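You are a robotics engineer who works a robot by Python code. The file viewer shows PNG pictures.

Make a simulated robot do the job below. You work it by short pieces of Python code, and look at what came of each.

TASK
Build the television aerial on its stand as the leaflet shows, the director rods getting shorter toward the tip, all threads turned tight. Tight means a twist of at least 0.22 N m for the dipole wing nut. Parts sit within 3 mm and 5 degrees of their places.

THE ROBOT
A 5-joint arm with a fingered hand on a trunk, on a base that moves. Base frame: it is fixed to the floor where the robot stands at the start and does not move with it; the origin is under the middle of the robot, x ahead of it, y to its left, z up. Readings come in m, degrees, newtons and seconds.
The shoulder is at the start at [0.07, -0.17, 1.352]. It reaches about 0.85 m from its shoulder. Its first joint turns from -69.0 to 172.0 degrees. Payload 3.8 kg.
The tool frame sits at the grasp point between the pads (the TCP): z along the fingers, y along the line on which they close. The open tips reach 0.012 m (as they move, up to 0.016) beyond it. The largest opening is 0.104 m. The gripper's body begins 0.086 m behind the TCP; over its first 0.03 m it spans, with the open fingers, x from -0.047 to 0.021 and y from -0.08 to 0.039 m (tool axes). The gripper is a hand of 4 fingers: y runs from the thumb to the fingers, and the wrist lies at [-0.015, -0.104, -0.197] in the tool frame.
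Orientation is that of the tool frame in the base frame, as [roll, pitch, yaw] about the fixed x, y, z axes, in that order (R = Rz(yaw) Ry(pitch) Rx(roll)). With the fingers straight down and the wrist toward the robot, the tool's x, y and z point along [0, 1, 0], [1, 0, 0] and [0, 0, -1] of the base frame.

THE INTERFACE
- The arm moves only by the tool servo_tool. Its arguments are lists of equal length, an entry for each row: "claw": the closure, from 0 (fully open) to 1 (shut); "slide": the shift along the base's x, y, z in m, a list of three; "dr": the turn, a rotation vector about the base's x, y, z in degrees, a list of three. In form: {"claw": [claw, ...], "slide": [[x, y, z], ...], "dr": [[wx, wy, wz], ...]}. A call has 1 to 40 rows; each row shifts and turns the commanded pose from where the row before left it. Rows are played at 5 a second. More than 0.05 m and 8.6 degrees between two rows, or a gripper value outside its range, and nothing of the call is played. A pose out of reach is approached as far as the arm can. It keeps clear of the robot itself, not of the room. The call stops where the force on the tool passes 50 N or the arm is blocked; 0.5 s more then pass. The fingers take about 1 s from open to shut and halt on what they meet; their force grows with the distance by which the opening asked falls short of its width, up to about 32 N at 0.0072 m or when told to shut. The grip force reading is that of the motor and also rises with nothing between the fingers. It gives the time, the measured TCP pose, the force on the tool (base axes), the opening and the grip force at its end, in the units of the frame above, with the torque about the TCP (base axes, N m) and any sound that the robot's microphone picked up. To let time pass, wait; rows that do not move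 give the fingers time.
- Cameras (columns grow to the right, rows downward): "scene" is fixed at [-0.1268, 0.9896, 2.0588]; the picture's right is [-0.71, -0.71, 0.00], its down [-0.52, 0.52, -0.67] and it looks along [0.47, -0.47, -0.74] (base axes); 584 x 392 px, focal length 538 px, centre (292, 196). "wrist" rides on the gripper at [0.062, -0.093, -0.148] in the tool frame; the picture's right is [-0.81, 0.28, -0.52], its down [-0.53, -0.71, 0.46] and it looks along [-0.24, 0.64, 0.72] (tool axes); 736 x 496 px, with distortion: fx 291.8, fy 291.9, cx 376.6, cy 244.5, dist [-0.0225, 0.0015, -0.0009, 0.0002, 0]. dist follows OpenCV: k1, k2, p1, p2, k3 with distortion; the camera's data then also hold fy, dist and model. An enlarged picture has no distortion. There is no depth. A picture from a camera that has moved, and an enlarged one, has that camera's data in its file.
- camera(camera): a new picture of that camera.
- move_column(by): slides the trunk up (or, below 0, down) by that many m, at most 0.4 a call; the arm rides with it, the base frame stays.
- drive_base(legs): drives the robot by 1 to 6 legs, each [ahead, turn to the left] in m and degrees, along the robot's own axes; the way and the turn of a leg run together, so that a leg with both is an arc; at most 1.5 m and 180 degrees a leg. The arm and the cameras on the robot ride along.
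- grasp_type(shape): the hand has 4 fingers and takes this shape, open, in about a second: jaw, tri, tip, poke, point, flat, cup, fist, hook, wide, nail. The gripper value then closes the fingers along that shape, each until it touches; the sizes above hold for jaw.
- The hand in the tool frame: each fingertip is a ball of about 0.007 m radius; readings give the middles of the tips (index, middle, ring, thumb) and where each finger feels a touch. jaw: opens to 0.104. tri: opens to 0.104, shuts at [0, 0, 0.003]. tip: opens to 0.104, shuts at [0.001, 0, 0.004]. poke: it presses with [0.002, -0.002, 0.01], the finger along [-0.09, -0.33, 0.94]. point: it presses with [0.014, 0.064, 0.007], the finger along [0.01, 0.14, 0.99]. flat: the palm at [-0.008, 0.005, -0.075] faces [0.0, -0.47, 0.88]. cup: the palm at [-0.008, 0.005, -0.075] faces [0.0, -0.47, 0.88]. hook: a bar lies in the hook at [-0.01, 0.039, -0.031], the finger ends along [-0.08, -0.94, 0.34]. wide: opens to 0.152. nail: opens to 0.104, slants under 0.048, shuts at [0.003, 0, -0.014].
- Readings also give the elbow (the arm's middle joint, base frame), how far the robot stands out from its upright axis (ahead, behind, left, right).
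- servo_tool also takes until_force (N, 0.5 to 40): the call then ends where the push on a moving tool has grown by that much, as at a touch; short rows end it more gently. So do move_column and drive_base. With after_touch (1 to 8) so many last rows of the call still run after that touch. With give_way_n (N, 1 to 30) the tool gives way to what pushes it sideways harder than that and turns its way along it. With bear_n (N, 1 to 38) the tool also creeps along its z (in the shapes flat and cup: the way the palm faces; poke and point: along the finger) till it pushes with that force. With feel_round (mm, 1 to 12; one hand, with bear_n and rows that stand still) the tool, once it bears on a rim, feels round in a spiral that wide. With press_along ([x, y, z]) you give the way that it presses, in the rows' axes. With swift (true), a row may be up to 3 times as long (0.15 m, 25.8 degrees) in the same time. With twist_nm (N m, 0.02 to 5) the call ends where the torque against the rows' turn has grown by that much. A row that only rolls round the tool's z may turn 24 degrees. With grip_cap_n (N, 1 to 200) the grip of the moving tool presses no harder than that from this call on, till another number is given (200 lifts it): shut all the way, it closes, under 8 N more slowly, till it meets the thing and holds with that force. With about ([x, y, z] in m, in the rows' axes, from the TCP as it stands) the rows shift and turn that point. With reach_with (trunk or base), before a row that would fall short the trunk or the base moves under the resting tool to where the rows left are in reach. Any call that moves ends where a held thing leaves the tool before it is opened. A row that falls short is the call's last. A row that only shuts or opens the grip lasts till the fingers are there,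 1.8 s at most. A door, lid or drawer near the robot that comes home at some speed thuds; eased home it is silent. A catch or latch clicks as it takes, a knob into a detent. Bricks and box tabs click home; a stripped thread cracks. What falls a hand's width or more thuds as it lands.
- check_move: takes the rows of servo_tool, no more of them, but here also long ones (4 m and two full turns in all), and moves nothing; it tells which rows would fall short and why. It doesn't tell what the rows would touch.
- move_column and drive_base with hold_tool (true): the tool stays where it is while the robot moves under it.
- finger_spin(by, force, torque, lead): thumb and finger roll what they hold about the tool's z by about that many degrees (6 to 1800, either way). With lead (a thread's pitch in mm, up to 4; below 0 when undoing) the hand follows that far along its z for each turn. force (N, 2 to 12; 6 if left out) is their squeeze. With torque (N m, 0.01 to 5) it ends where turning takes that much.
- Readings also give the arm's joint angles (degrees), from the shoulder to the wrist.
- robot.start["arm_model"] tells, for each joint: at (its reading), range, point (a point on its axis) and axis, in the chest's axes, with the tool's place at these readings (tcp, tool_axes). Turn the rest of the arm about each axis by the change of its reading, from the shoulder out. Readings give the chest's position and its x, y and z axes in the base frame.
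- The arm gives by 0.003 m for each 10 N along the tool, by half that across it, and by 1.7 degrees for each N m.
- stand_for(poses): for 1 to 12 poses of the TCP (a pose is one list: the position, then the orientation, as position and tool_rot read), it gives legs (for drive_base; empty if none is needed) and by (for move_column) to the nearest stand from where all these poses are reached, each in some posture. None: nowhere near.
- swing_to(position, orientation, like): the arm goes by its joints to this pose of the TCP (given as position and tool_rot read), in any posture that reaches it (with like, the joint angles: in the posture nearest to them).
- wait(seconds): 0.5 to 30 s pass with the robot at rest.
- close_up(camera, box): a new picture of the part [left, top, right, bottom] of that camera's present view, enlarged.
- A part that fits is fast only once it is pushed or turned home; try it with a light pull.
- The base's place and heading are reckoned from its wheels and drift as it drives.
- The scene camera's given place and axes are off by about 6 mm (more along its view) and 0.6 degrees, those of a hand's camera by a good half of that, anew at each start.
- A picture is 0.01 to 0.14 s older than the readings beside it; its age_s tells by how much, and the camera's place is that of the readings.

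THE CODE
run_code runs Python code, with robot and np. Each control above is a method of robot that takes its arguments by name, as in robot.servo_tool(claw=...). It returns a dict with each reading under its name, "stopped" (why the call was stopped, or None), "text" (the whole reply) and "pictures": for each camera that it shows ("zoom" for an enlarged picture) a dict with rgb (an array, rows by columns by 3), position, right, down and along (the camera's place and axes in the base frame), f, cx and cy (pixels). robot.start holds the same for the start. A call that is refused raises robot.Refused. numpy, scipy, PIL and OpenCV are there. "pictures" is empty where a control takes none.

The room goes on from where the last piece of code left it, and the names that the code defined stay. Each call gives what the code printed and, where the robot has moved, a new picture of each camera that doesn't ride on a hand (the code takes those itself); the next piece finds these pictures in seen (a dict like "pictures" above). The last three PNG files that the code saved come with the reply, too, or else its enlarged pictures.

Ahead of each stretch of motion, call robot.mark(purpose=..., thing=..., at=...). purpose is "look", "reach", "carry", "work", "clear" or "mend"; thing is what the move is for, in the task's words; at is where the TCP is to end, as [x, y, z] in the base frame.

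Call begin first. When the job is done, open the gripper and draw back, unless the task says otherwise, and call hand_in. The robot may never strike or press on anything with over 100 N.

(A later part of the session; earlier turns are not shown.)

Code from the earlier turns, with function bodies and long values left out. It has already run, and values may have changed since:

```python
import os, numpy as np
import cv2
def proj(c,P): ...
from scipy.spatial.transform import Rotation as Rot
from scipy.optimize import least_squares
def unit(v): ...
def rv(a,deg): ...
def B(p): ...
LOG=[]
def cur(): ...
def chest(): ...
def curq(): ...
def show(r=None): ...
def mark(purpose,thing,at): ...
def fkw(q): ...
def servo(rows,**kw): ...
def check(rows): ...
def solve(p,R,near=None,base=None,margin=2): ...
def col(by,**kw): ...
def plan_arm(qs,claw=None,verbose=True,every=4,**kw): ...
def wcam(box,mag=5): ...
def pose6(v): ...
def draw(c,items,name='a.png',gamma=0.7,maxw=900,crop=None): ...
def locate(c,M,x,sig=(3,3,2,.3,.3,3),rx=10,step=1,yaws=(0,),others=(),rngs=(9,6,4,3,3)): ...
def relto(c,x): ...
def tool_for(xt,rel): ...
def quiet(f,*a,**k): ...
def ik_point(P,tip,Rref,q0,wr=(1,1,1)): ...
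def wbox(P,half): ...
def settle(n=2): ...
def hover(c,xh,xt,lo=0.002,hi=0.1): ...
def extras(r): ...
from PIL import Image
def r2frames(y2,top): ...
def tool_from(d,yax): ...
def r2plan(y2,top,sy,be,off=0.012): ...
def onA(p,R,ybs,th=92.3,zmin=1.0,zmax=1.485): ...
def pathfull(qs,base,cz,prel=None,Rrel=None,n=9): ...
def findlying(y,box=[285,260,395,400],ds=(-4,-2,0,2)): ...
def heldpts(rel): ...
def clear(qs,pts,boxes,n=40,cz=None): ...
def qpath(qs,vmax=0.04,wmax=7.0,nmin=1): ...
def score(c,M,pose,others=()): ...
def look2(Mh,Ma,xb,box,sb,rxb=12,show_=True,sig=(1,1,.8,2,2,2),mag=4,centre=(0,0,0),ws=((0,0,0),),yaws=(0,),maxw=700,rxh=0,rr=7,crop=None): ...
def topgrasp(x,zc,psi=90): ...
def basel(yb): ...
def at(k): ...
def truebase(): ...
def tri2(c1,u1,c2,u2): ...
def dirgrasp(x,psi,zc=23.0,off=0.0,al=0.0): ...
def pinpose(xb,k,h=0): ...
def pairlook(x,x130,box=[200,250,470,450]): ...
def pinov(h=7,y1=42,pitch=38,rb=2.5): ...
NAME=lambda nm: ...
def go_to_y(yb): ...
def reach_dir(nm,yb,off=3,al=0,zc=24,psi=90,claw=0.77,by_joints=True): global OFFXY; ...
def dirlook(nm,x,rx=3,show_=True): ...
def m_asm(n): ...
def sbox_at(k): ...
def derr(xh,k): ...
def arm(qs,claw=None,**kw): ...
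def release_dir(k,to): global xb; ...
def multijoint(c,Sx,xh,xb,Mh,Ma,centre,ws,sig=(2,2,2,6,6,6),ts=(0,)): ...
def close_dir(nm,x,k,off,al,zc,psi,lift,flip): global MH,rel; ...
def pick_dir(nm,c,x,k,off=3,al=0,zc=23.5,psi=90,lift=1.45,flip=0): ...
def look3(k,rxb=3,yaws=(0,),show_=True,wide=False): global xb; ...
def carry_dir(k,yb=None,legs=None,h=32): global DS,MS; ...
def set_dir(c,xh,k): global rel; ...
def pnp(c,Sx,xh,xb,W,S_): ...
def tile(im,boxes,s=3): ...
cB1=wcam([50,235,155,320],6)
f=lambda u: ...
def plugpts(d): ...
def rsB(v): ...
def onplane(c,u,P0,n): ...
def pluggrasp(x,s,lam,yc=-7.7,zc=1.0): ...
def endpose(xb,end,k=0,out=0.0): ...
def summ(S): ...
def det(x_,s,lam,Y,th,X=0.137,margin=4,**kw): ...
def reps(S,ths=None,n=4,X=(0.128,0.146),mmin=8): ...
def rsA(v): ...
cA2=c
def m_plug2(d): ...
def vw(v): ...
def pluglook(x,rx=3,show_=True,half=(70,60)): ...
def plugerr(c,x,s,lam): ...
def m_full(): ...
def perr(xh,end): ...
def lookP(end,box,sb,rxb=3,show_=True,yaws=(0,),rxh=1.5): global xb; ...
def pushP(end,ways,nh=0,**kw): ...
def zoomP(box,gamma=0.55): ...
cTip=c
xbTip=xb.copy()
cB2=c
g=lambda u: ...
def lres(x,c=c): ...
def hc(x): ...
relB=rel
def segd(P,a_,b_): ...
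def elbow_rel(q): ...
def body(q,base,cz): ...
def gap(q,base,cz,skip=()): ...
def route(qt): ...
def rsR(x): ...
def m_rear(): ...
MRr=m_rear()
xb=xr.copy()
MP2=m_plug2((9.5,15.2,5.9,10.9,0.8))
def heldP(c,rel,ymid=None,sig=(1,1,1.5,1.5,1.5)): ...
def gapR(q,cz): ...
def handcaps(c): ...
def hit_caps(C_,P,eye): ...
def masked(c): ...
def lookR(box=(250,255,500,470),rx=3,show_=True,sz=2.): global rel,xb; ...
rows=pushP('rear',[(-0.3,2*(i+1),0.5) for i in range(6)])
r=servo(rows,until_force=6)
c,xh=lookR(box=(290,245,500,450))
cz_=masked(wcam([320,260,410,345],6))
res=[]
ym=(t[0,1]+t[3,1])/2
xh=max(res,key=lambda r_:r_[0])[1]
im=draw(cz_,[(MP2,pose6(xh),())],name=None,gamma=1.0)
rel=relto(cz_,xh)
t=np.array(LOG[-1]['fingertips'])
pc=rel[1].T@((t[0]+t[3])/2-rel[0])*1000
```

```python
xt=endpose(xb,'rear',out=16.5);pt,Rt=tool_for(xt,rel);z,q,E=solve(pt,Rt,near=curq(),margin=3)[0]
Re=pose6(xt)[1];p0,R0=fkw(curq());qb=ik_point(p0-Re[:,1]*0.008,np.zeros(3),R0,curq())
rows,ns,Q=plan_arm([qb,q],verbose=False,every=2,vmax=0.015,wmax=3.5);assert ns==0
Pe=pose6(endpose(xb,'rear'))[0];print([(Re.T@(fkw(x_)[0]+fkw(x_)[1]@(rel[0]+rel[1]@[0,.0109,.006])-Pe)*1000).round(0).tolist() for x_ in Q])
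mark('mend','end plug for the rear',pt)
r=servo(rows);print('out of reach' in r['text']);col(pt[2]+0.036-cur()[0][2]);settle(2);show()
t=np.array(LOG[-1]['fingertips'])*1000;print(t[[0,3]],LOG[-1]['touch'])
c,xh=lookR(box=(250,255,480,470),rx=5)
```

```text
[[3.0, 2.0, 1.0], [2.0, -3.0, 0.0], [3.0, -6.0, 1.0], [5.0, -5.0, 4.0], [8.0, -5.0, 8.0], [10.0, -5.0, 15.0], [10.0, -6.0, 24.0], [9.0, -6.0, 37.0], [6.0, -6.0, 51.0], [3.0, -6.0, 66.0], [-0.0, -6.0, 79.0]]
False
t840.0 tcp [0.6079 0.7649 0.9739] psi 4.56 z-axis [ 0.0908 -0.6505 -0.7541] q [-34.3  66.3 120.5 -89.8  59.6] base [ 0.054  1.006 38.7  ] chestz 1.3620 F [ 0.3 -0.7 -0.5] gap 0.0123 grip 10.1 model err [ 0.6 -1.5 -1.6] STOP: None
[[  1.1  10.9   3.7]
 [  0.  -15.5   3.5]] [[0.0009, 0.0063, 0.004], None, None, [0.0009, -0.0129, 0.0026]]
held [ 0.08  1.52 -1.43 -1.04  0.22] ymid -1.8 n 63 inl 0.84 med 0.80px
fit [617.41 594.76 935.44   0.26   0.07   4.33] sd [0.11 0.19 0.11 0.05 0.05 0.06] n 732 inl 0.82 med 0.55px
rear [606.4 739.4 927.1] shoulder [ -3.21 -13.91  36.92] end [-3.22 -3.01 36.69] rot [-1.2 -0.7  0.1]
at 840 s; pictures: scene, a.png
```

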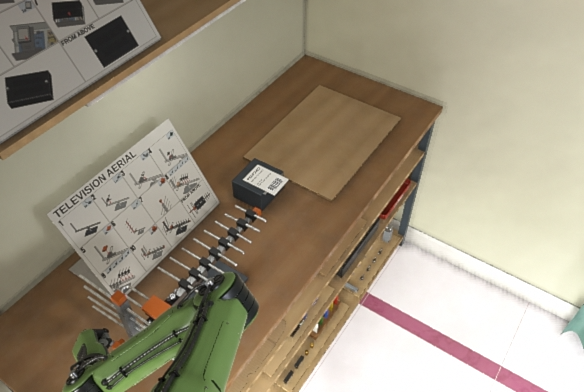

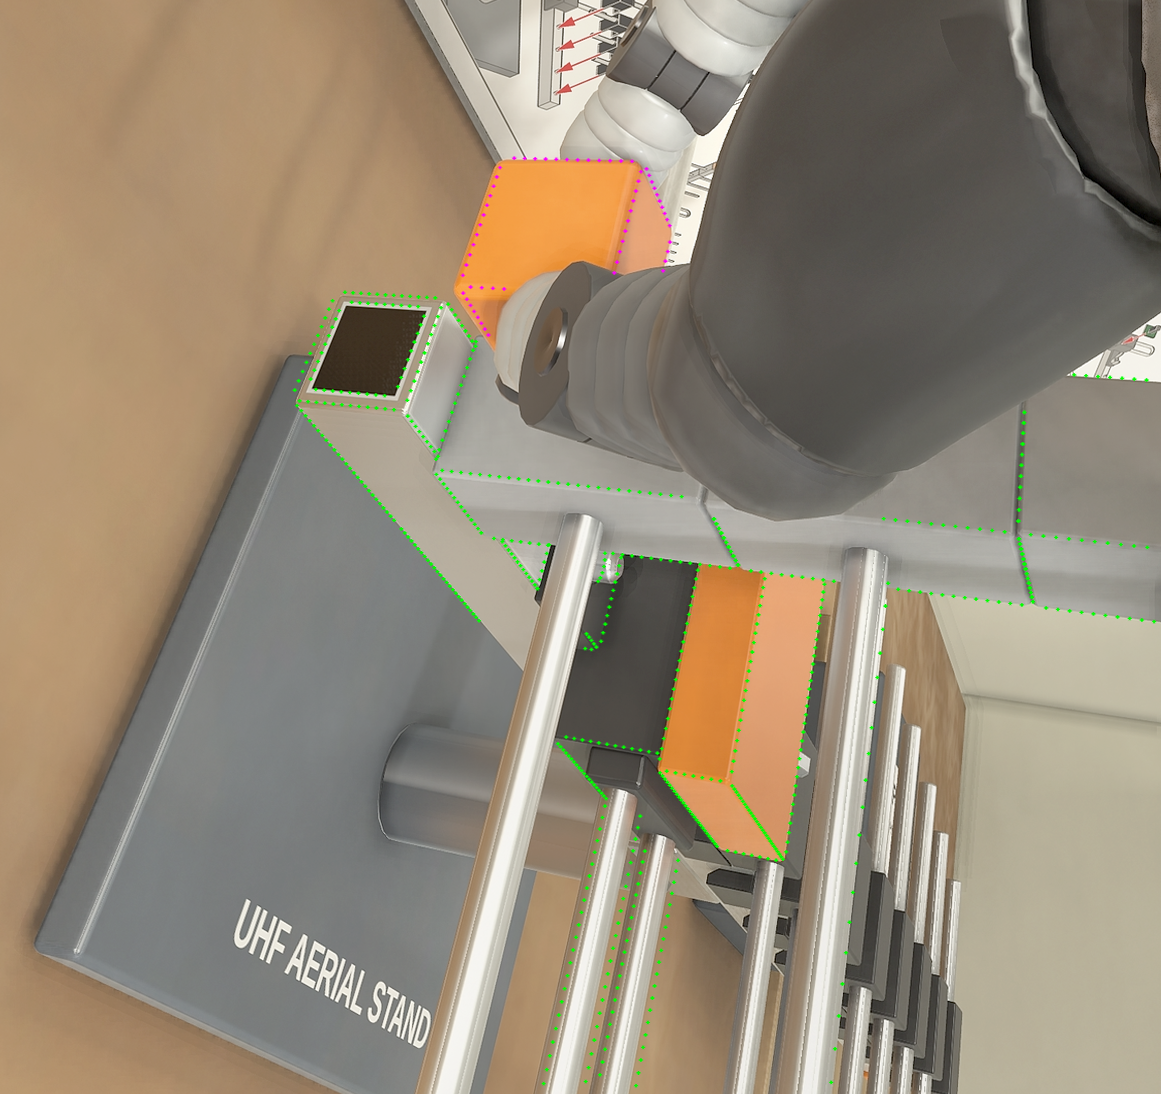

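```python
from scipy.spatial import ConvexHull
from scipy.ndimage import map_coordinates,gaussian_filter
def hull(c,P_,R_,d):
    a,l,r=d;cs=np.array([(i*(a-r),y_,k*(a-r)) for i in(1,-1) for k in(1,-1) for y_ in(-r,-l+r)])/1000@R_.T+P_;pts=[]
    ang=np.linspace(0,2*np.pi,32,endpoint=False)
    for q_ in cs:
        v=unit(q_-c['position']);e1=unit(np.cross(v,c['down']));e2=np.cross(v,e1);pts.append(q_+r/1000*(np.cos(ang)[:,None]*e1+np.sin(ang)[:,None]*e2))
    uv=proj(c,np.vstack(pts));return ConvexHull(uv)
def silpts(c,P_,R_,d,rng=8,excl=None):
    H=hull(c,P_,R_,d);V=H.points[H.vertices];im=c['rgb'].astype(float);F=gaussian_filter((im[...,0]-im[...,2])/(im.sum(2)+20)*3+0.0*im[...,0]/255,0.6);out=[]
    for p,q_ in zip(V,np.roll(V,-1,0)):
        L=np.linalg.norm(q_-p)
        if L<25: continue
        t=(q_-p)/L;n=np.array([t[1],-t[0]]);n*=np.sign(n@(p-V.mean(0)))
        for s_ in np.arange(5,L-5,3.):
            u=p+t*s_;k=np.arange(-rng,rng+.01,.25);U=u+k[:,None]*n
            if U.min()<2 or U[:,0].max()>F.shape[1]-3 or U[:,1].max()>F.shape[0]-3: continue
            if 'mask' in c and c['mask'][U[:,1].astype(int),U[:,0].astype(int)].any(): continue
            if excl is not None and excl(u): continue
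            f_=np.mean([map_coordinates(F,[(U+t*j)[:,1],(U+t*j)[:,0]],order=1) for j in(-1,0,1)],0);g_=-np.gradient(f_,.25);i=g_.argmax()
            if g_[i]<0.04 or i<4 or i>len(k)-5: continue
            w=np.clip(g_[max(i-6,0):i+7]-0.3*g_[i],0,None);out.append(u+n*(k[max(i-6,0):i+7]@w/w.sum()))
    return np.array(out)
def sdist(c,P_,R_,d,pts):
    H=hull(c,P_,R_,d);return (pts@H.equations[:,:2].T+H.equations[:,2]).max(1)
def showsil(c,P_,R_,d,pts,s=3):
    H=hull(c,P_,R_,d);V=H.points[H.vertices];lo=(V.min(0)-25).astype(int).clip(0);hi=(V.max(0)+25).astype(int)
    im=cv2.resize(c['rgb'][lo[1]:hi[1],lo[0]:hi[0]],None,fx=s,fy=s,interpolation=cv2.INTER_CUBIC).copy();g_=lambda u:((u-lo+.5)*s-.5)
    cv2.polylines(im,[(g_(V)*16).astype(np.int32)],True,(0,0,255),1,cv2.LINE_AA,4)
    for u in pts: cv2.circle(im,tuple((g_(u)*16).astype(int)),24,(0,255,0),-1,cv2.LINE_AA,4)
    return im
d0=(10,15.8,1.2)
views=[(cA2,np.array([876.63,-270.19,839.5,0,0,111.5])),(cB1,np.array([614.64,-364.24,839.5,0,0,115.35]))]
xT=endpose(xbTip,'tip',out=1.0);views.append((cTip,xT));PT=[];ims=[]
for cc,x_ in views:
    p_=silpts(cc,*pose6(x_),d0,rng=8);PT.append(p_[np.abs(sdist(cc,*pose6(x_),d0,p_))<6])
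for sel in([0],[1],[2],[0,1,2]):
    def rs(v):
        o=[]
        for j,i in enumerate(sel):
            x_=views[i][1].copy();x_[[0,1,5]]+=v[3+3*j:6+3*j];o.append(sdist(views[i][0],*pose6(x_),v[:3],PT[i]))
        return np.r_[np.concatenate(o),(v[2]-1.2)/.1,v[5::3]/1.]
    s=least_squares(rs,np.r_[d0,np.zeros(3*len(sel))],loss='soft_l1',f_scale=.5);print(sel,s.x.round(2),np.median(np.abs(s.fun)).round(2),[len(PT[i]) for i in sel])
o=Image.new('RGB',(1500,620));x0=0
for j,(cc,x_) in enumerate(views):
    x_=x_.copy();x_[[0,1,5]]+=s.x[3+3*j:6+3*j];im=Image.fromarray(showsil(cc,*pose6(x_),s.x[:3],PT[j],2 if j!=1 else 1));o.paste(im,(x0,0));x0+=im.size[0]
o.save('a.png');DP=s.x[:3]
```

```text
[0] [10.27 16.08  2.49 -0.31 -0.31  0.57] 0.21 [154]
[1] [ 9.92 15.66  1.08  0.15 -0.33  0.  ] 0.25 [264]
[2] [10.01 15.48  1.26  0.02 -0.29  0.58] 0.27 [133]
[0, 1, 2] [10.   15.74  1.39 -0.17 -0.31  0.63  0.1  -0.34 -0.02 -0.01 -0.09  0.84] 0.3 [154, 264, 133]
at 840 s; pictures: a.png
```

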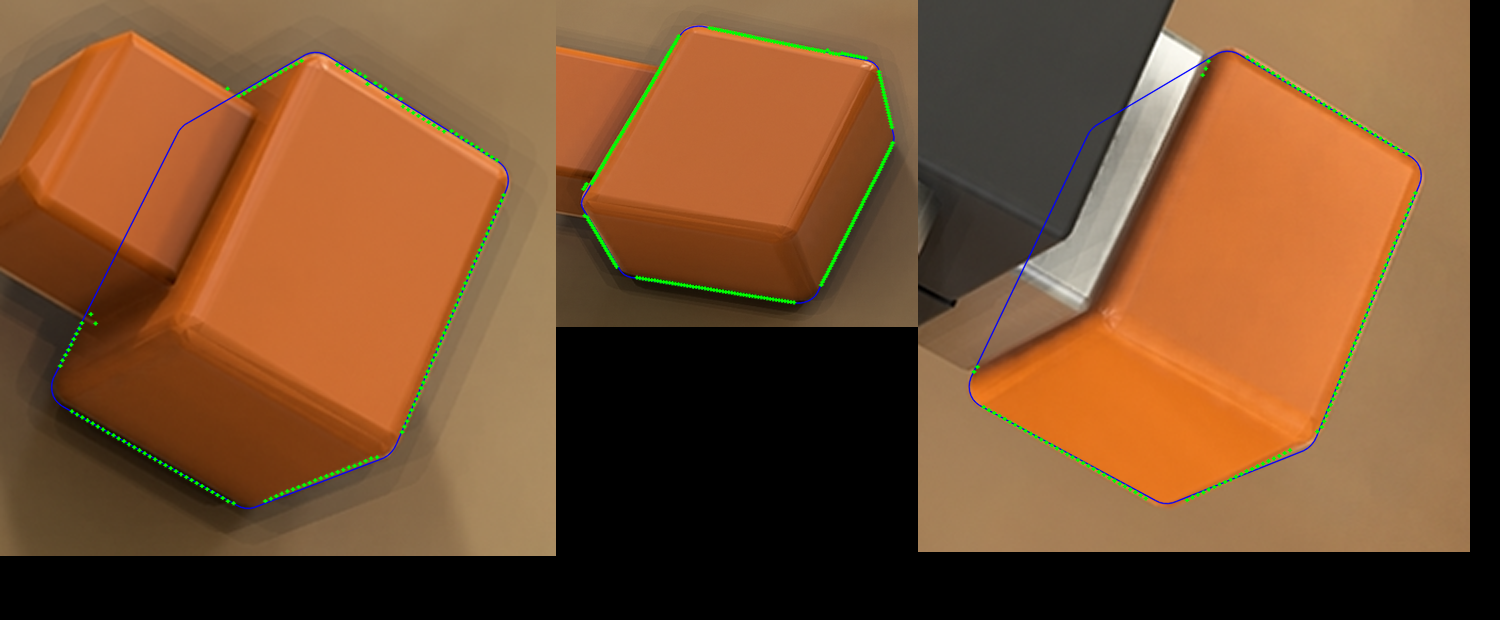

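```python
def thumbmask(c):
    # the thumb has shifted a little: widen the mask
    c=masked(c);c['mask']=cv2.dilate(c['mask'].astype(np.uint8),np.ones((25,25),np.uint8))>0;return c
def heldS(c,rel,d,ymid=None,sy=0.4,show_=True,srot=(5,2,2)):
    p,R=c['tool'];h0=(rel[0]+rel[1]@[0,-0.0077,0])*1000
    def po(v):
        Rr=rel[1]@Rot.from_rotvec(np.radians(v[3:6])).as_matrix();return p+R@((h0+v[:3])/1000-Rr@[0,-0.0077,0]),R@Rr
    v=np.zeros(6)
    for rng in(12,6,4):
        pts=silpts(c,*po(v),d,rng=rng)
        s=least_squares(lambda v:np.r_[sdist(c,*po(v),d,pts)*0.5,v[3:]/srot,0 if ymid is None else (h0[1]+v[1]-ymid)/sy],v,loss='soft_l1',f_scale=.5);v=s.x
    P_,R_=po(v);x_=np.r_[P_*1000,Rot.from_matrix(R_).as_euler('xyz',degrees=True)]
    if show_: Image.fromarray(showsil(c,P_,R_,d,pts)).save('b.png')
    print('head centre',(h0+v[:3]).round(2),'rot',v[3:].round(1),'n',len(pts),'med %.2f'%np.median(np.abs(sdist(c,P_,R_,d,pts))));return x_
rel=relto(c,xh);cz_=thumbmask(wcam([320,260,410,345],6));print((cz_['tool'][0]-c['tool'][0])*1000)
for d in(DP,(9.92,15.66,1.08)):
  for ym in(None,-2.6):
    x_=heldS(cz_,rel,d,ym);print('   ',[v.round(2) for v in perr(x_,'rear')])
```

```text
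[0. 0. 0.]
head centre [ 2.45 -2.55  8.78] rot [2.5 0.1 0.4] n 141 med 0.19
    [array([ -2.5 , -14.52,  37.28]), array([-2.59, -3.63, 37.52]), array([ 1.27, -0.67,  0.46])]
head centre [ 2.46 -2.57  8.75] rot [2.5 0.  0.4] n 142 med 0.19
    [array([ -2.48, -14.55,  37.29]), array([-2.57, -3.65, 37.53]), array([ 1.24, -0.68,  0.46])]
head centre [ 2.39 -2.46  8.95] rot [2.5 0.1 0.4] n 147 med 0.20
    [array([ -2.61, -14.37,  37.2 ]), array([-2.7 , -3.47, 37.45]), array([ 1.3 , -0.64,  0.5 ])]
head centre [ 2.41 -2.51  8.87] rot [2.5 0.  0.4] n 147 med 0.21
    [array([ -2.55, -14.44,  37.24]), array([-2.64, -3.54, 37.47]), array([ 1.24, -0.69,  0.48])]
at 840 s; pictures: b.png
```

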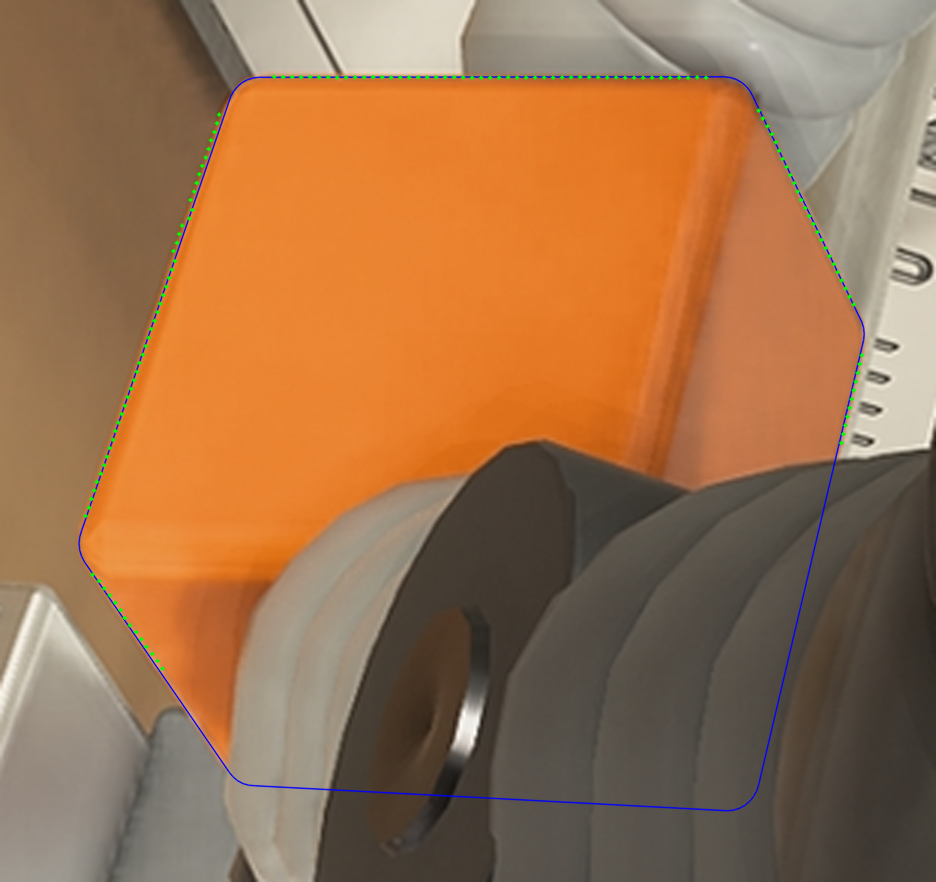

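```python
xh=heldS(cz_,rel,DP,-2.55,show_=False);rel=relto(cz_,xh)
print('at the pick:');x_=heldS(thumbmask(cB2),relB,DP,None,show_=False)
cH=wcam(wbox(endpose(xb,'rear')[:3]/1000,(24,22)),6);gy=cv2.cvtColor(cH['rgb'],cv2.COLOR_RGB2GRAY)
m=(gy<60).astype(np.uint8);n_,lab,st,ce=cv2.connectedComponentsWithStats(m);u0=proj(cH,endpose(xb,'rear')[:3]/1000);k=lab[int(u0[1]),int(u0[0])]
ct=max(cv2.findContours((lab==k).astype(np.uint8),cv2.RETR_EXTERNAL,cv2.CHAIN_APPROX_NONE)[0],key=len)[:,0].astype(float)
Pe,Re=pose6(endpose(xb,'rear'))
for dy in(0,-0.6,-1.2):
    Q_=np.array([Re.T@(onplane(cH,u,Pe+Re[:,1]*dy/1000,Re[:,1])-Pe)*1000 for u in ct]);ax=np.abs(Q_[:,2])<4;az=np.abs(Q_[:,0])<4
    xl,xr_=Q_[ax&(Q_[:,0]<0),0].mean(),Q_[ax&(Q_[:,0]>0),0].mean();zl,zr=Q_[az&(Q_[:,2]<0),2].mean(),Q_[az&(Q_[:,2]>0),2].mean()
    print('plane',dy,'centre across %.2f up %.2f size %.2f %.2f'%((xl+xr_)/2,(zl+zr)/2,xr_-xl,zr-zl))
im=draw(cH,[(MRr,pose6(xb),())],name=None);Image.fromarray(im).resize((im.shape[1]*3,im.shape[0]*3),Image.BICUBIC).save('a.png')
```

```text
head centre [ 2.45 -2.55  8.78] rot [2.5 0.1 0.4] n 141 med 0.19
at the pick:
head centre [-1.09 -0.05 10.77] rot [ 0.3 -0.9  0.6] n 107 med 0.11
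plane 0 centre across -0.22 up -0.17 size 13.15 13.13
plane -0.6 centre across 0.11 up 0.23 size 13.10 13.08
plane -1.2 centre across 0.43 up 0.63 size 13.05 13.03
at 840 s; pictures: a.png
```

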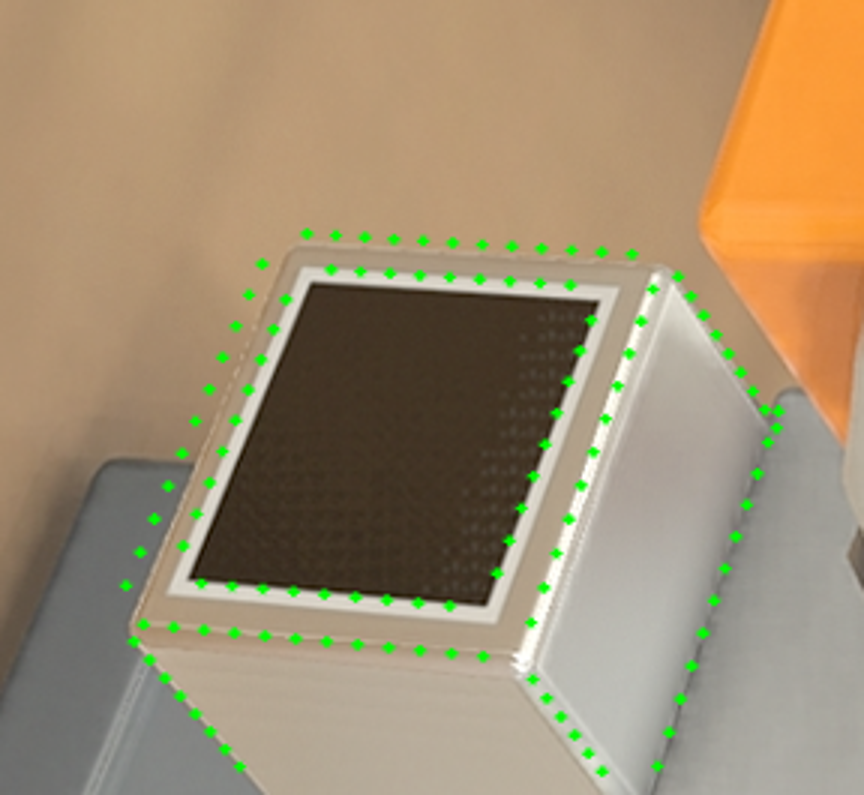

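```python
def lookS(box=(290,245,520,450),rx=3,show_=True,ymid=None):
    global xb
    c=masked(wcam(list(box),5));cz_=thumbmask(wcam([320,260,410,345],6));t=np.array(LOG[-1]['fingertips'])*1000
    xh=heldS(cz_,rel,DP,-2.5 if ymid is None else ymid,sy=0.3,show_=show_)
    xb=locate(c,MRr,xb,sig=(3,3,2,.25,.25,.7),rx=rx,step=1,others=[(MP2,pose6(xh))],rngs=(9,7,5,4,3,3))
    a,t_,w=perr(xh,'rear');print('tips mid %.1f'%((t[0,1]+t[3,1])/2),'rear',endpose(xb,'rear')[:3].round(1),'shoulder',a.round(2),'end',t_.round(2),'rot',w.round(1))
    if show_: draw(c,[(MRr,pose6(xb),[(MP2,pose6(xh))]),(MP2,pose6(xh),())],maxw=900)
    return c,xh
xt=endpose(xb,'rear',out=14.8);xt[2]+=0.3;xbG=xb.copy();eG=perr(xh,'rear');cG=cz_
mark('carry','end plug for the rear',tool_for(endpose(xb,'rear'),rel)[0])
hover(cz_,xh,xt);show();c,xh=lookS()
print('by the earlier boom fit',[(pose6(endpose(xbG,'rear'))[1].T@(pose6(xh)[0]+pose6(xh)[1]@[0,.0109,0]-pose6(endpose(xbG,'rear'))[0])*1000).round(2)],(cur()[0]-c['tool'][0])*1000)
```

```text
Traceback (most recent call last):
  File "code128", line 3, in hover
    pt,Rt=place_target(c,xh,xt);h=goto(c,pt,Rt,lo=lo,hi=hi)
                                  ~~~~^^^^^^^^^^^^^^^^^^^^^
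  File "code113", line 3, in goto
    pt,Rt=c['tool'];p0,R0=fkw(curq());Rm=meanR([Rt,cur()[1],R0])
                          ~~~^^^^^^^^
  File "code18", line 3, in fkw
    c,C=chest();p,R=fk(q);return C@p+c,C@R
                    ~~^^^
  File "code6", line 19, in fk
    P.append(R@PT[j]+t)
             ~^~~~~~
ValueError: matmul: Input operand 1 has a mismatch in its core dimension 0, with gufunc signature (n?,k),(k,m?)->(n?,m?) (size 154 is different from 3)
at 840 s; pictures: none, as the robot has not moved
```

```python
am=robot.start['arm_model']
PT=np.array(am['point']);err=(fkw(curq())[0]-cur()[0])*1000;print('model error',err.round(1));assert np.abs(err).max()<2.5
hover(cz_,xh,xt);show();c,xh=lookS()
print('by the earlier boom fit',[(pose6(endpose(xbG,'rear'))[1].T@(pose6(xh)[0]+pose6(xh)[1]@[0,.0109,0]-pose6(endpose(xbG,'rear'))[0])*1000).round(2)],(cur()[0]-c['tool'][0])*1000)
```

```text
model error [ 0.6 -1.5 -1.6]
goto d [ -2.6   0.1 -36.7] rot [ 1.39 -0.49 -0.46] dz -3.9 pre 0.0 resid 0.00 q [-35.  67. 121. -89.  62.] every row is in reach
t842.3 tcp [0.6061 0.7641 0.9353] psi 3.96 z-axis [ 0.0906 -0.6312 -0.7704] q [-35.7  67.  120.7 -88.8  62.6] base [ 0.054  1.006 38.7  ] chestz 1.3292 F [-0.5  0.5 -0.1] gap 0.0126 grip 10.5 model err [-1.4  0.8  0.8] STOP: None
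head centre [ 3.55 -2.71  9.26] rot [-0.   1.9 -1.4] n 150 med 0.18
fit [617.07 593.56 935.34   0.21  -0.08   4.3 ] sd [0.17 0.32 0.11 0.05 0.07 0.1 ] n 550 inl 0.87 med 0.58px
tips mid -2.0 rear [606.2 738.2 926.9] shoulder [  0.96 -16.18  -0.93] end [ 1.21 -5.29 -0.97] rot [-0.2  1.9 -1.3]
by the earlier boom fit [array([ 1.52, -4.11, -1.19])] [ 0.5563 -1.167  -0.3241]
at 842 s; pictures: scene, b.png, a.png
```

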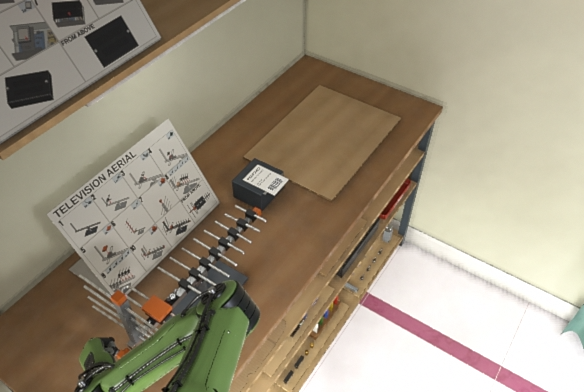

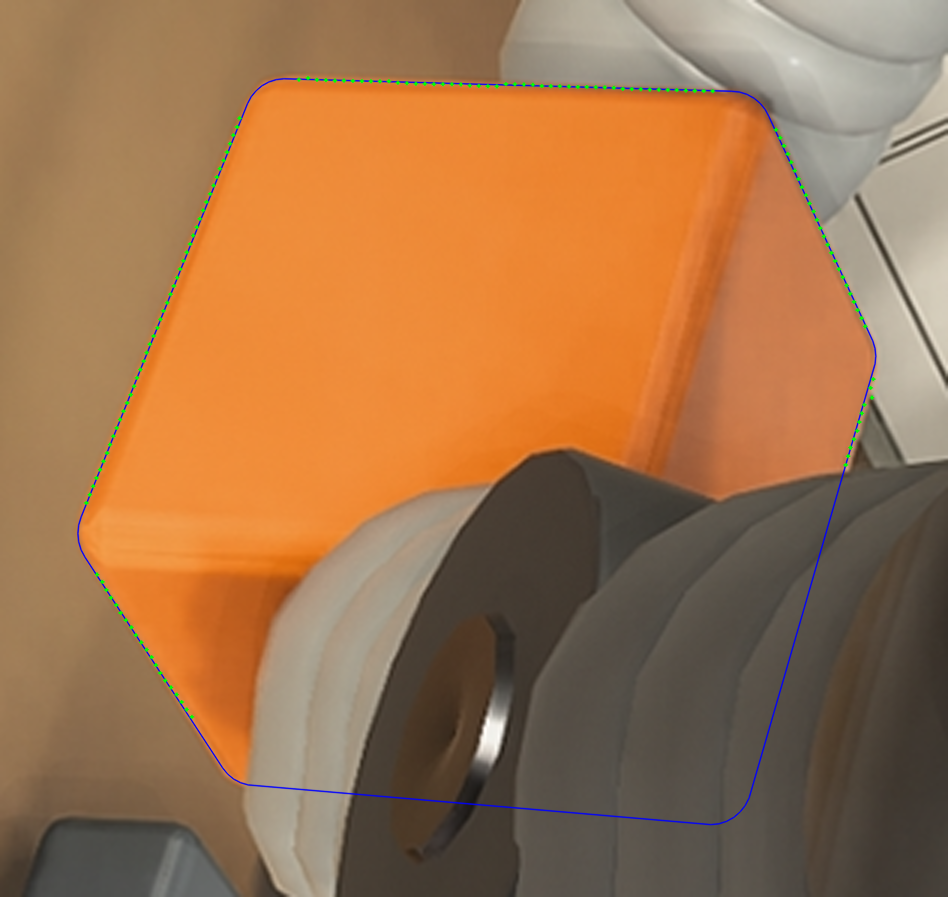

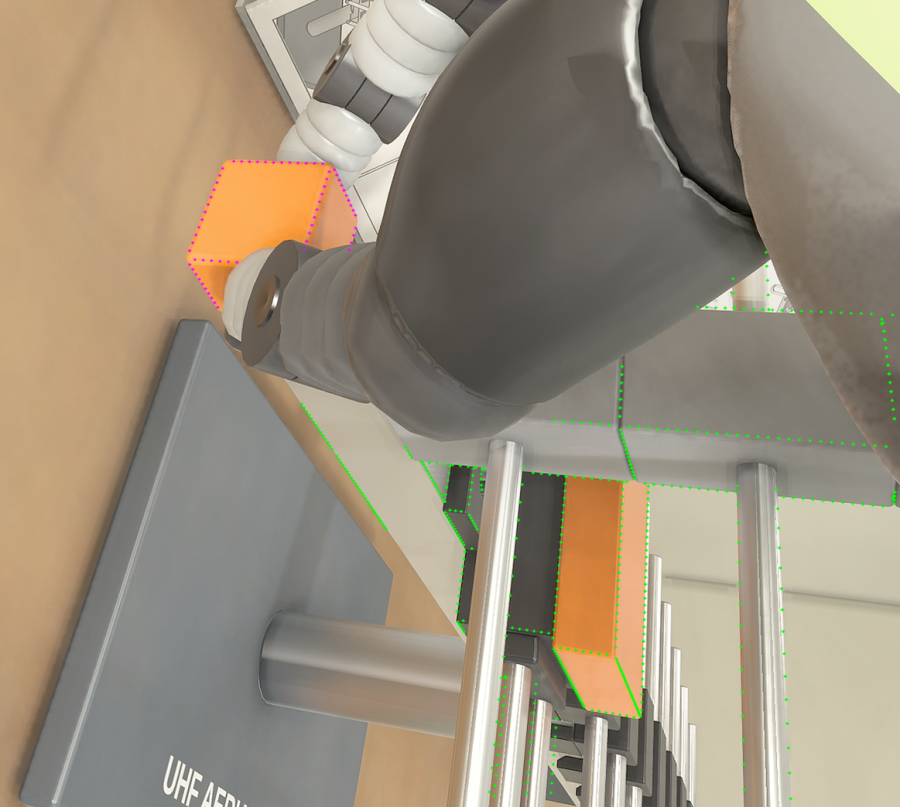

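```python
rel=relto(c,xh);mark('work','end plug for the rear',tool_for(endpose(xb,'rear'),rel)[0])
rows=pushP('rear',[(-1.3,2.0,2.0)]);r=servo(rows);show();extras(r)
c,xh=lookS(show_=True)
print('by the earlier boom fit',[(pose6(endpose(xbG,'rear'))[1].T@(pose6(xh)[0]+pose6(xh)[1]@[0,.0109,0]-pose6(endpose(xbG,'rear'))[0])*1000).round(2)],(cur()[0]-c['tool'][0])*1000,LOG[-1]['fingertips'])
```

```text
orientation drift [0.3 0.3 0. ] tip lands [-1.3  2.   2. ]
t843.0 tcp [0.6061 0.7629 0.9369] psi 4.12 z-axis [ 0.0972 -0.6389 -0.7631] q [-36.4  67.9 120.8 -88.9  63.5] base [ 0.054  1.006 38.7  ] chestz 1.3292 F [0.4 0.3 0.7] gap 0.0126 grip 9.9 model err [-0.8 -0.5  1.2] STOP: None
['ft_torque: [0.0, 0.03, 0.01]', 'touch: [[0.0004, 0.0076, 0.0035], -, -, [0.0012, -0.014, 0.0027]]', "joints allow a turn about the tool's z of: [0.0, 0.0]"]
head centre [ 3.65 -2.75  9.25] rot [-0.1 -0.5 -0.3] n 150 med 0.25
fit [616.56 593.92 935.68   0.26  -0.03   4.29] sd [0.17 0.27 0.1  0.05 0.07 0.1 ] n 555 inl 0.87 med 0.52px
tips mid -2.0 rear [605.7 738.6 927.3] shoulder [  0.53 -13.32   0.81] end [ 0.84 -2.42  0.84] rot [ 0.2  1.8 -1.6]
by the earlier boom fit [array([ 1.63, -1.65,  1.08])] [ 0.373   0.1979 -0.9351] [[0.0011, 0.0109, 0.0037], [-0.0079, -0.0024, -0.0591], [-0.0243, -0.0042, -0.0646], [0.001, -0.0149, 0.0029]]
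at 843 s; pictures: scene, b.png, a.png
```

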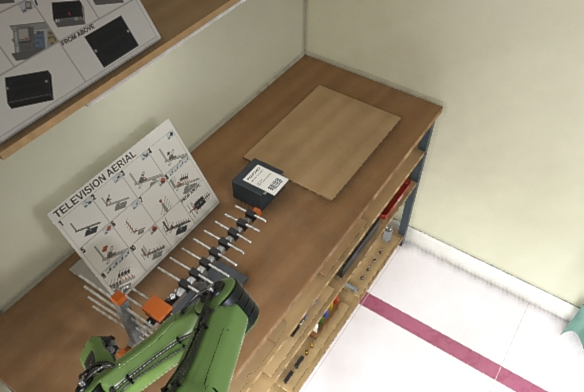

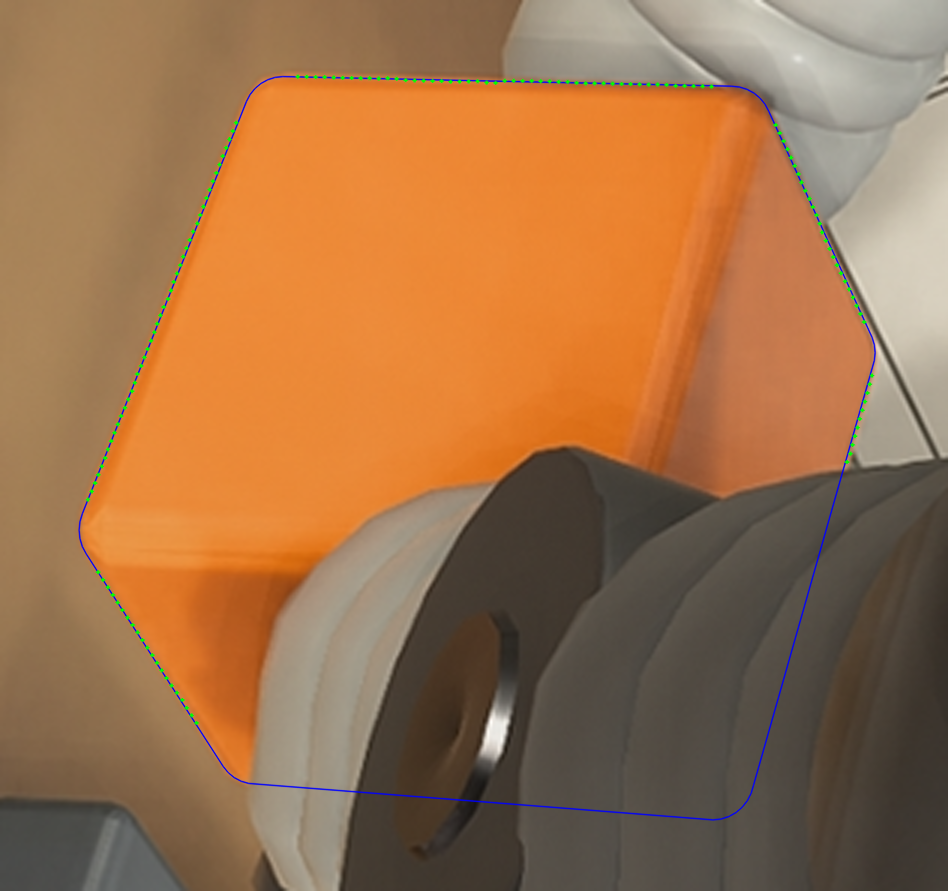

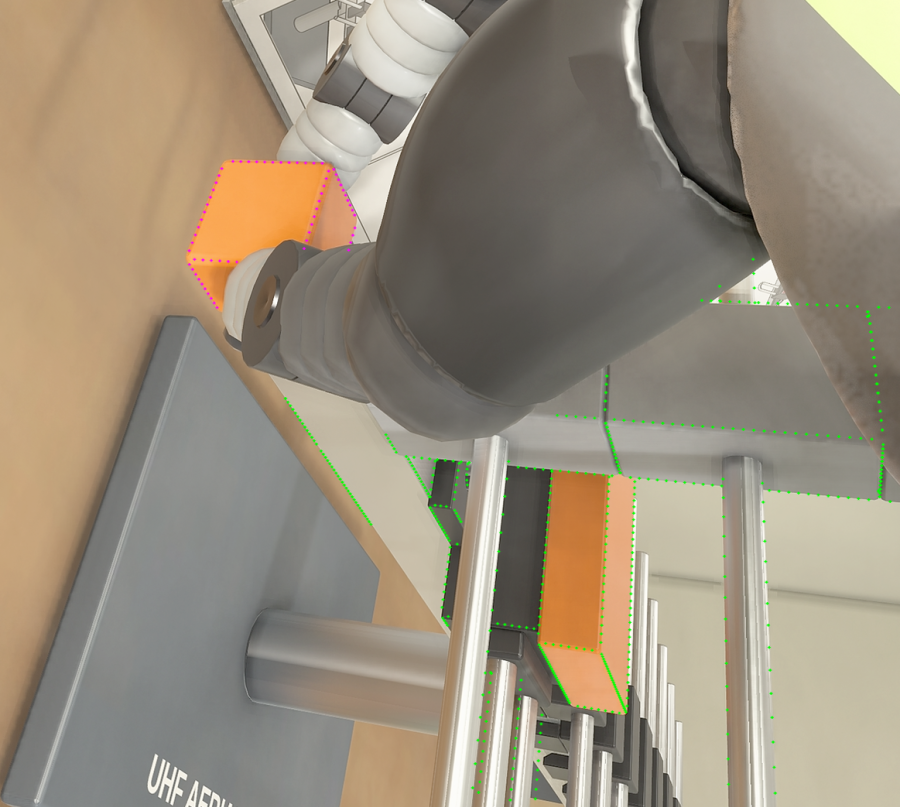

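```python
rel=relto(c,xh)
rows=pushP('rear',[(-1.0,0.8,-0.3)]+[(-1.0,0.8+1.3*(i+1),-0.3) for i in range(6)]);r=servo(rows,until_force=4);show();extras(r)
c,xh=lookS(show_=True)
```

```text
orientation drift [0.6 0.5 0. ] tip lands [-1.   8.6 -0.3]
t844.6 tcp [0.6069 0.7561 0.9385] psi 4.19 z-axis [ 0.1049 -0.6427 -0.7589] q [-37.9  69.4 120.2 -88.1  65.4] base [ 0.054  1.006 38.7  ] chestz 1.3289 F [-1.4  3.5 -0.1] gap 0.0128 grip 10.5 model err [ 0.5  0.2 -0.5] STOP: None
['ft_torque: [0.01, 0.0, -0.01]', 'touch: [[0.0007, 0.0071, 0.0039], -, -, [0.0007, -0.0133, 0.0034]]', "joints allow a turn about the tool's z of: [0.0, 0.0]"]
head centre [ 4.74 -3.05  8.79] rot [-2.3 -0.1 -1.1] n 156 med 0.21
fit [617.56 592.37 936.59  -0.05  -0.14   4.23] sd [0.17 0.3  0.11 0.05 0.08 0.1 ] n 545 inl 0.85 med 0.47px
tips mid -2.0 rear [606.9 737.  927.5] shoulder [ -0.03 -10.38   1.05] end [0.46 0.51 0.68] rot [-1.9  2.1 -2.6]
at 845 s; pictures: scene, b.png, a.png
```

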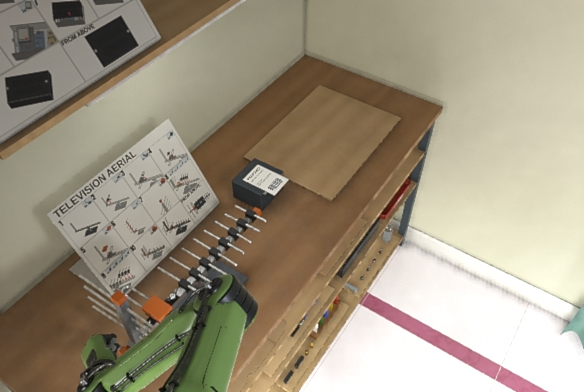

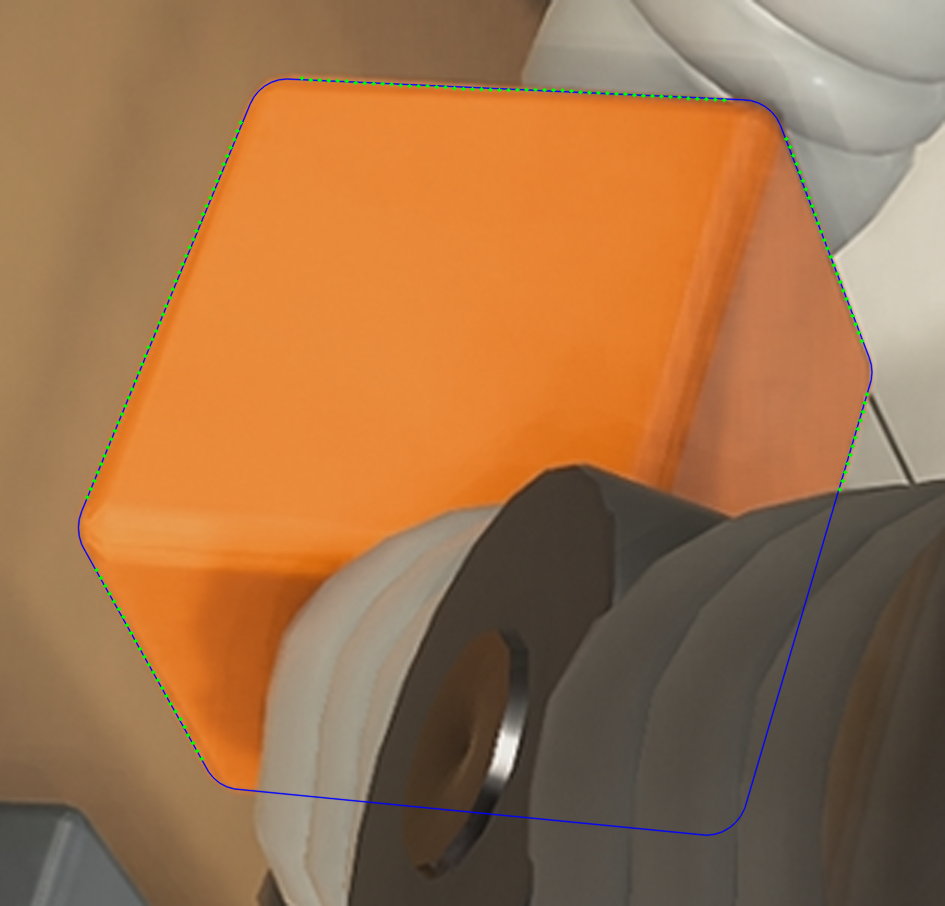

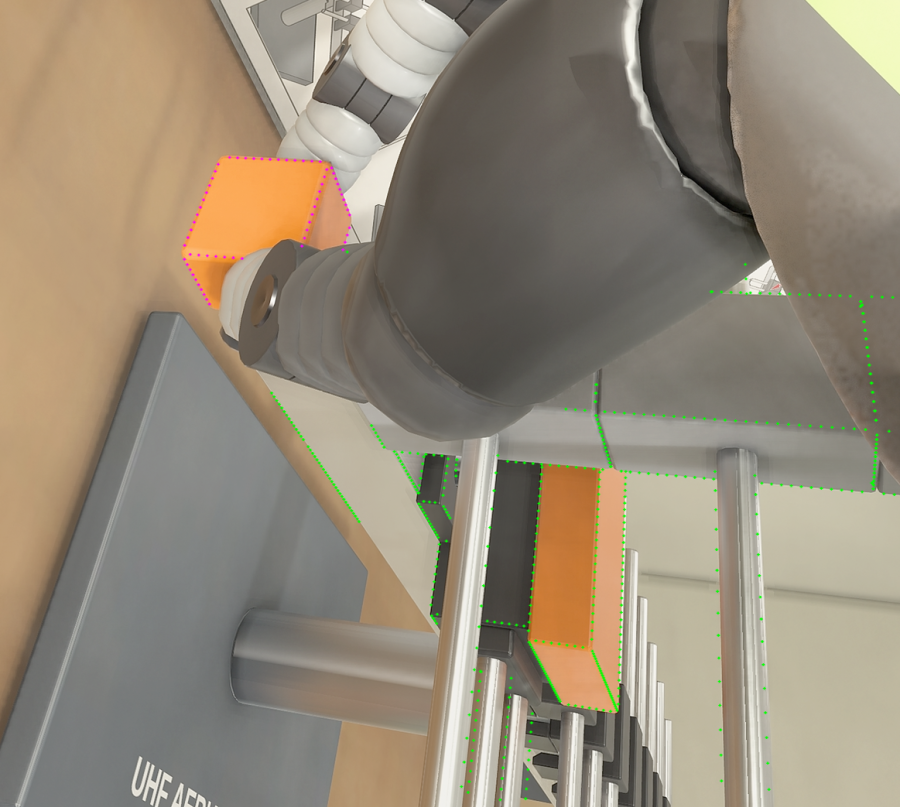

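```python
print('camera-based',c['tool'][0].round(4),'reading',cur()[0].round(4),'joints',fkw(curq())[0].round(4))
cb=masked(wcam([230,245,560,494],5));m2=cb['mask'].copy()
# mask the palm too
pp_=np.array([(765,250),(735,190),(728,0),(900,0),(900,480),(880,455),(820,360)])*c['rgb'].shape[1]/900
dirs=np.array([c['along']+c['right']*(u[0]-c['cx'])/c['f']+c['down']*(u[1]-c['cy'])/c['f'] for u in pp_]);PR2=np.vstack([dirs@c['tool'][1]])
def masked2(c):
    c=masked(c);uv=proj(c,c['position']+0.2*PR2@c['tool'][1].T);m=c['mask'].astype(np.uint8);cv2.fillPoly(m,[uv.round().astype(np.int32)],1);m[:,int(uv[:,0].max()):]=1;c['mask']=cv2.dilate(m,np.ones((9,9),np.uint8))>0;return c
cb=masked2(wcam([230,245,560,494],5))
for y0 in(592.4,594.2,596):
    x0=xb.copy();d_=unit(endpose(xb,'rear')[:3]-cb['position']*1000);x0[:3]+=d_*(y0-xb[1])/d_[1]
    x_=quiet(locate,cb,MRr,x0,sig=(3,3,2,.25,.25,.7),rx=0,others=[(MP2,pose6(xh))],rngs=(5,4,3,3));xs_=xb;xb=x_;print(y0,x_.round(2),round(score(cb,MRr,pose6(x_),[(MP2,pose6(xh))])),[v.round(2) for v in perr(xh,'rear')]);xb=xs_
draw(cb,[(MRr,pose6(x_),[(MP2,pose6(xh))])],maxw=1300)
```

```text
camera-based [0.6081 0.7573 0.9387] reading [0.6069 0.7561 0.9385] joints [0.6075 0.7562 0.938 ]
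592.4 [617.54 592.41 936.67  -0.1   -0.2    4.22] 340 [array([  0.  , -10.34,   1.1 ]), array([0.49, 0.54, 0.73]), array([-1.94,  2.02, -2.62])]
594.2 [617.23 593.59 936.63   0.16  -0.12   4.33] 367 [array([-0.53, -9.1 ,  0.45]), array([-0.02,  1.78,  0.12]), array([-1.68,  2.11, -2.72])]
596 [616.55 595.5  937.36   0.02  -0.4    4.37] 304 [array([-1.13, -7.17,  0.08]), array([-0.61,  3.71, -0.27]), array([-1.81,  1.82, -2.77])]
at 845 s; pictures: a.png
```

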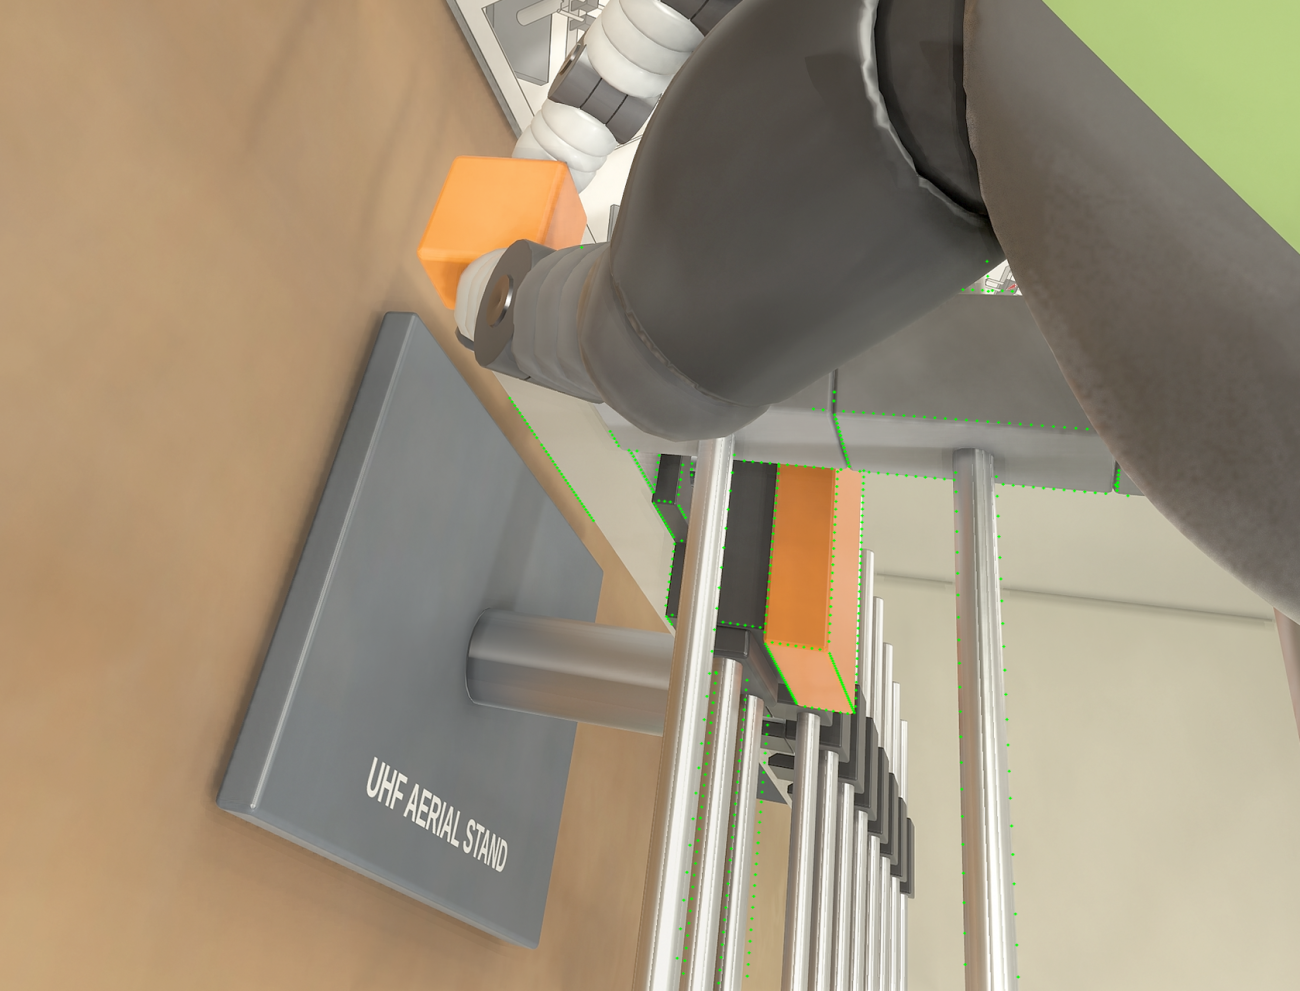

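```python
xb[:]=[617.23,594.2,936.6,0.1,-0.1,4.3];rel=relto(c,xh)
def lookS2(show_=True):
    global xb
    c=masked2(wcam([230,245,560,494],5));cz_=thumbmask(wcam([320,260,410,345],6));t=np.array(LOG[-1]['fingertips'])*1000;ym=(t[0,1]+t[3,1])/2
    xh=heldS(cz_,rel,DP,ym-0.4,sy=0.4,show_=show_);best=[]
    for dy in(-1.2,0,1.2):
        x0=np.array([617.2,594.2,936.0,0.1,-0.1,4.3]);x0[:3]+=(c['tool'][0]-(cur()[0]+fkw(curq())[0])/2)*1000;d_=unit(endpose(x0,'rear')[:3]-c['position']*1000);x0[:3]+=d_*dy/d_[1]
        x_=quiet(locate,c,MRr,x0,sig=(2,1,2,.25,.25,.5),rx=0,others=[(MP2,pose6(xh))],rngs=(9,7,5,4,3,3));best.append((score(c,MRr,pose6(x_),[(MP2,pose6(xh))]),x_))
    for sc,x_ in sorted(best,key=lambda b_:b_[0]): xb=x_;print(round(sc),x_.round(1),[v.round(1) for v in perr(xh,'rear')])
    if show_: draw(c,[(MRr,pose6(xb),[(MP2,pose6(xh))]),(MP2,pose6(xh),())],maxw=900,crop=(450,100,1300,950))
    return c,xh
rows=pushP('rear',[(0.6,0.5+1.2*i,-0.3) for i in range(8)]);r=servo(rows,until_force=4.5,grip_cap_n=14);show();extras(r)
c,xh=lookS2()
```

```text
orientation drift [0.6 0.5 0. ] tip lands [ 0.6  8.9 -0.3]
t846.9 tcp [0.6069 0.7526 0.9388] psi 4.08 z-axis [ 0.1074 -0.6469 -0.755 ] q [-39.5  70.9 120.3 -87.8  67.3] base [ 0.054  1.006 38.7  ] chestz 1.3289 F [-1.8  3.4 -1.1] gap 0.0136 grip 14.1 model err [ 0.2 -0.3  0.1] STOP: stopped in row 8: the force on the tool changed by as much as was asked; the commanded pose now lies on the row's line, as far along as the tool got
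['ft_torque: [0.01, 0.0, -0.05]', 'touch: [[0.0025, 0.007, 0.0041], -, -, [0.0024, -0.0131, 0.0031]]', "joints allow a turn about the tool's z of: [0.0, 0.0]"]
head centre [ 6.29 -2.81  8.31] rot [-1.  -2.   0.4] n 160 med 0.19
350 [618.4 594.3 936.    0.1   0.1   4.3] [array([-0.3, -6.3,  0.6]), array([0.2, 4.6, 0.2]), array([-2.4,  0.6, -2.2])]
351 [618.4 594.5 936.    0.1   0.1   4.4] [array([-0.3, -6.1,  0.6]), array([0.1, 4.8, 0.1]), array([-2.4,  0.6, -2.2])]
351 [618.4 594.8 936.1   0.1   0.    4.4] [array([-0.4, -5.9,  0.5]), array([-0. ,  5. ,  0.1]), array([-2.4,  0.5, -2.3])]
at 847 s; pictures: scene, b.png, a.png
```

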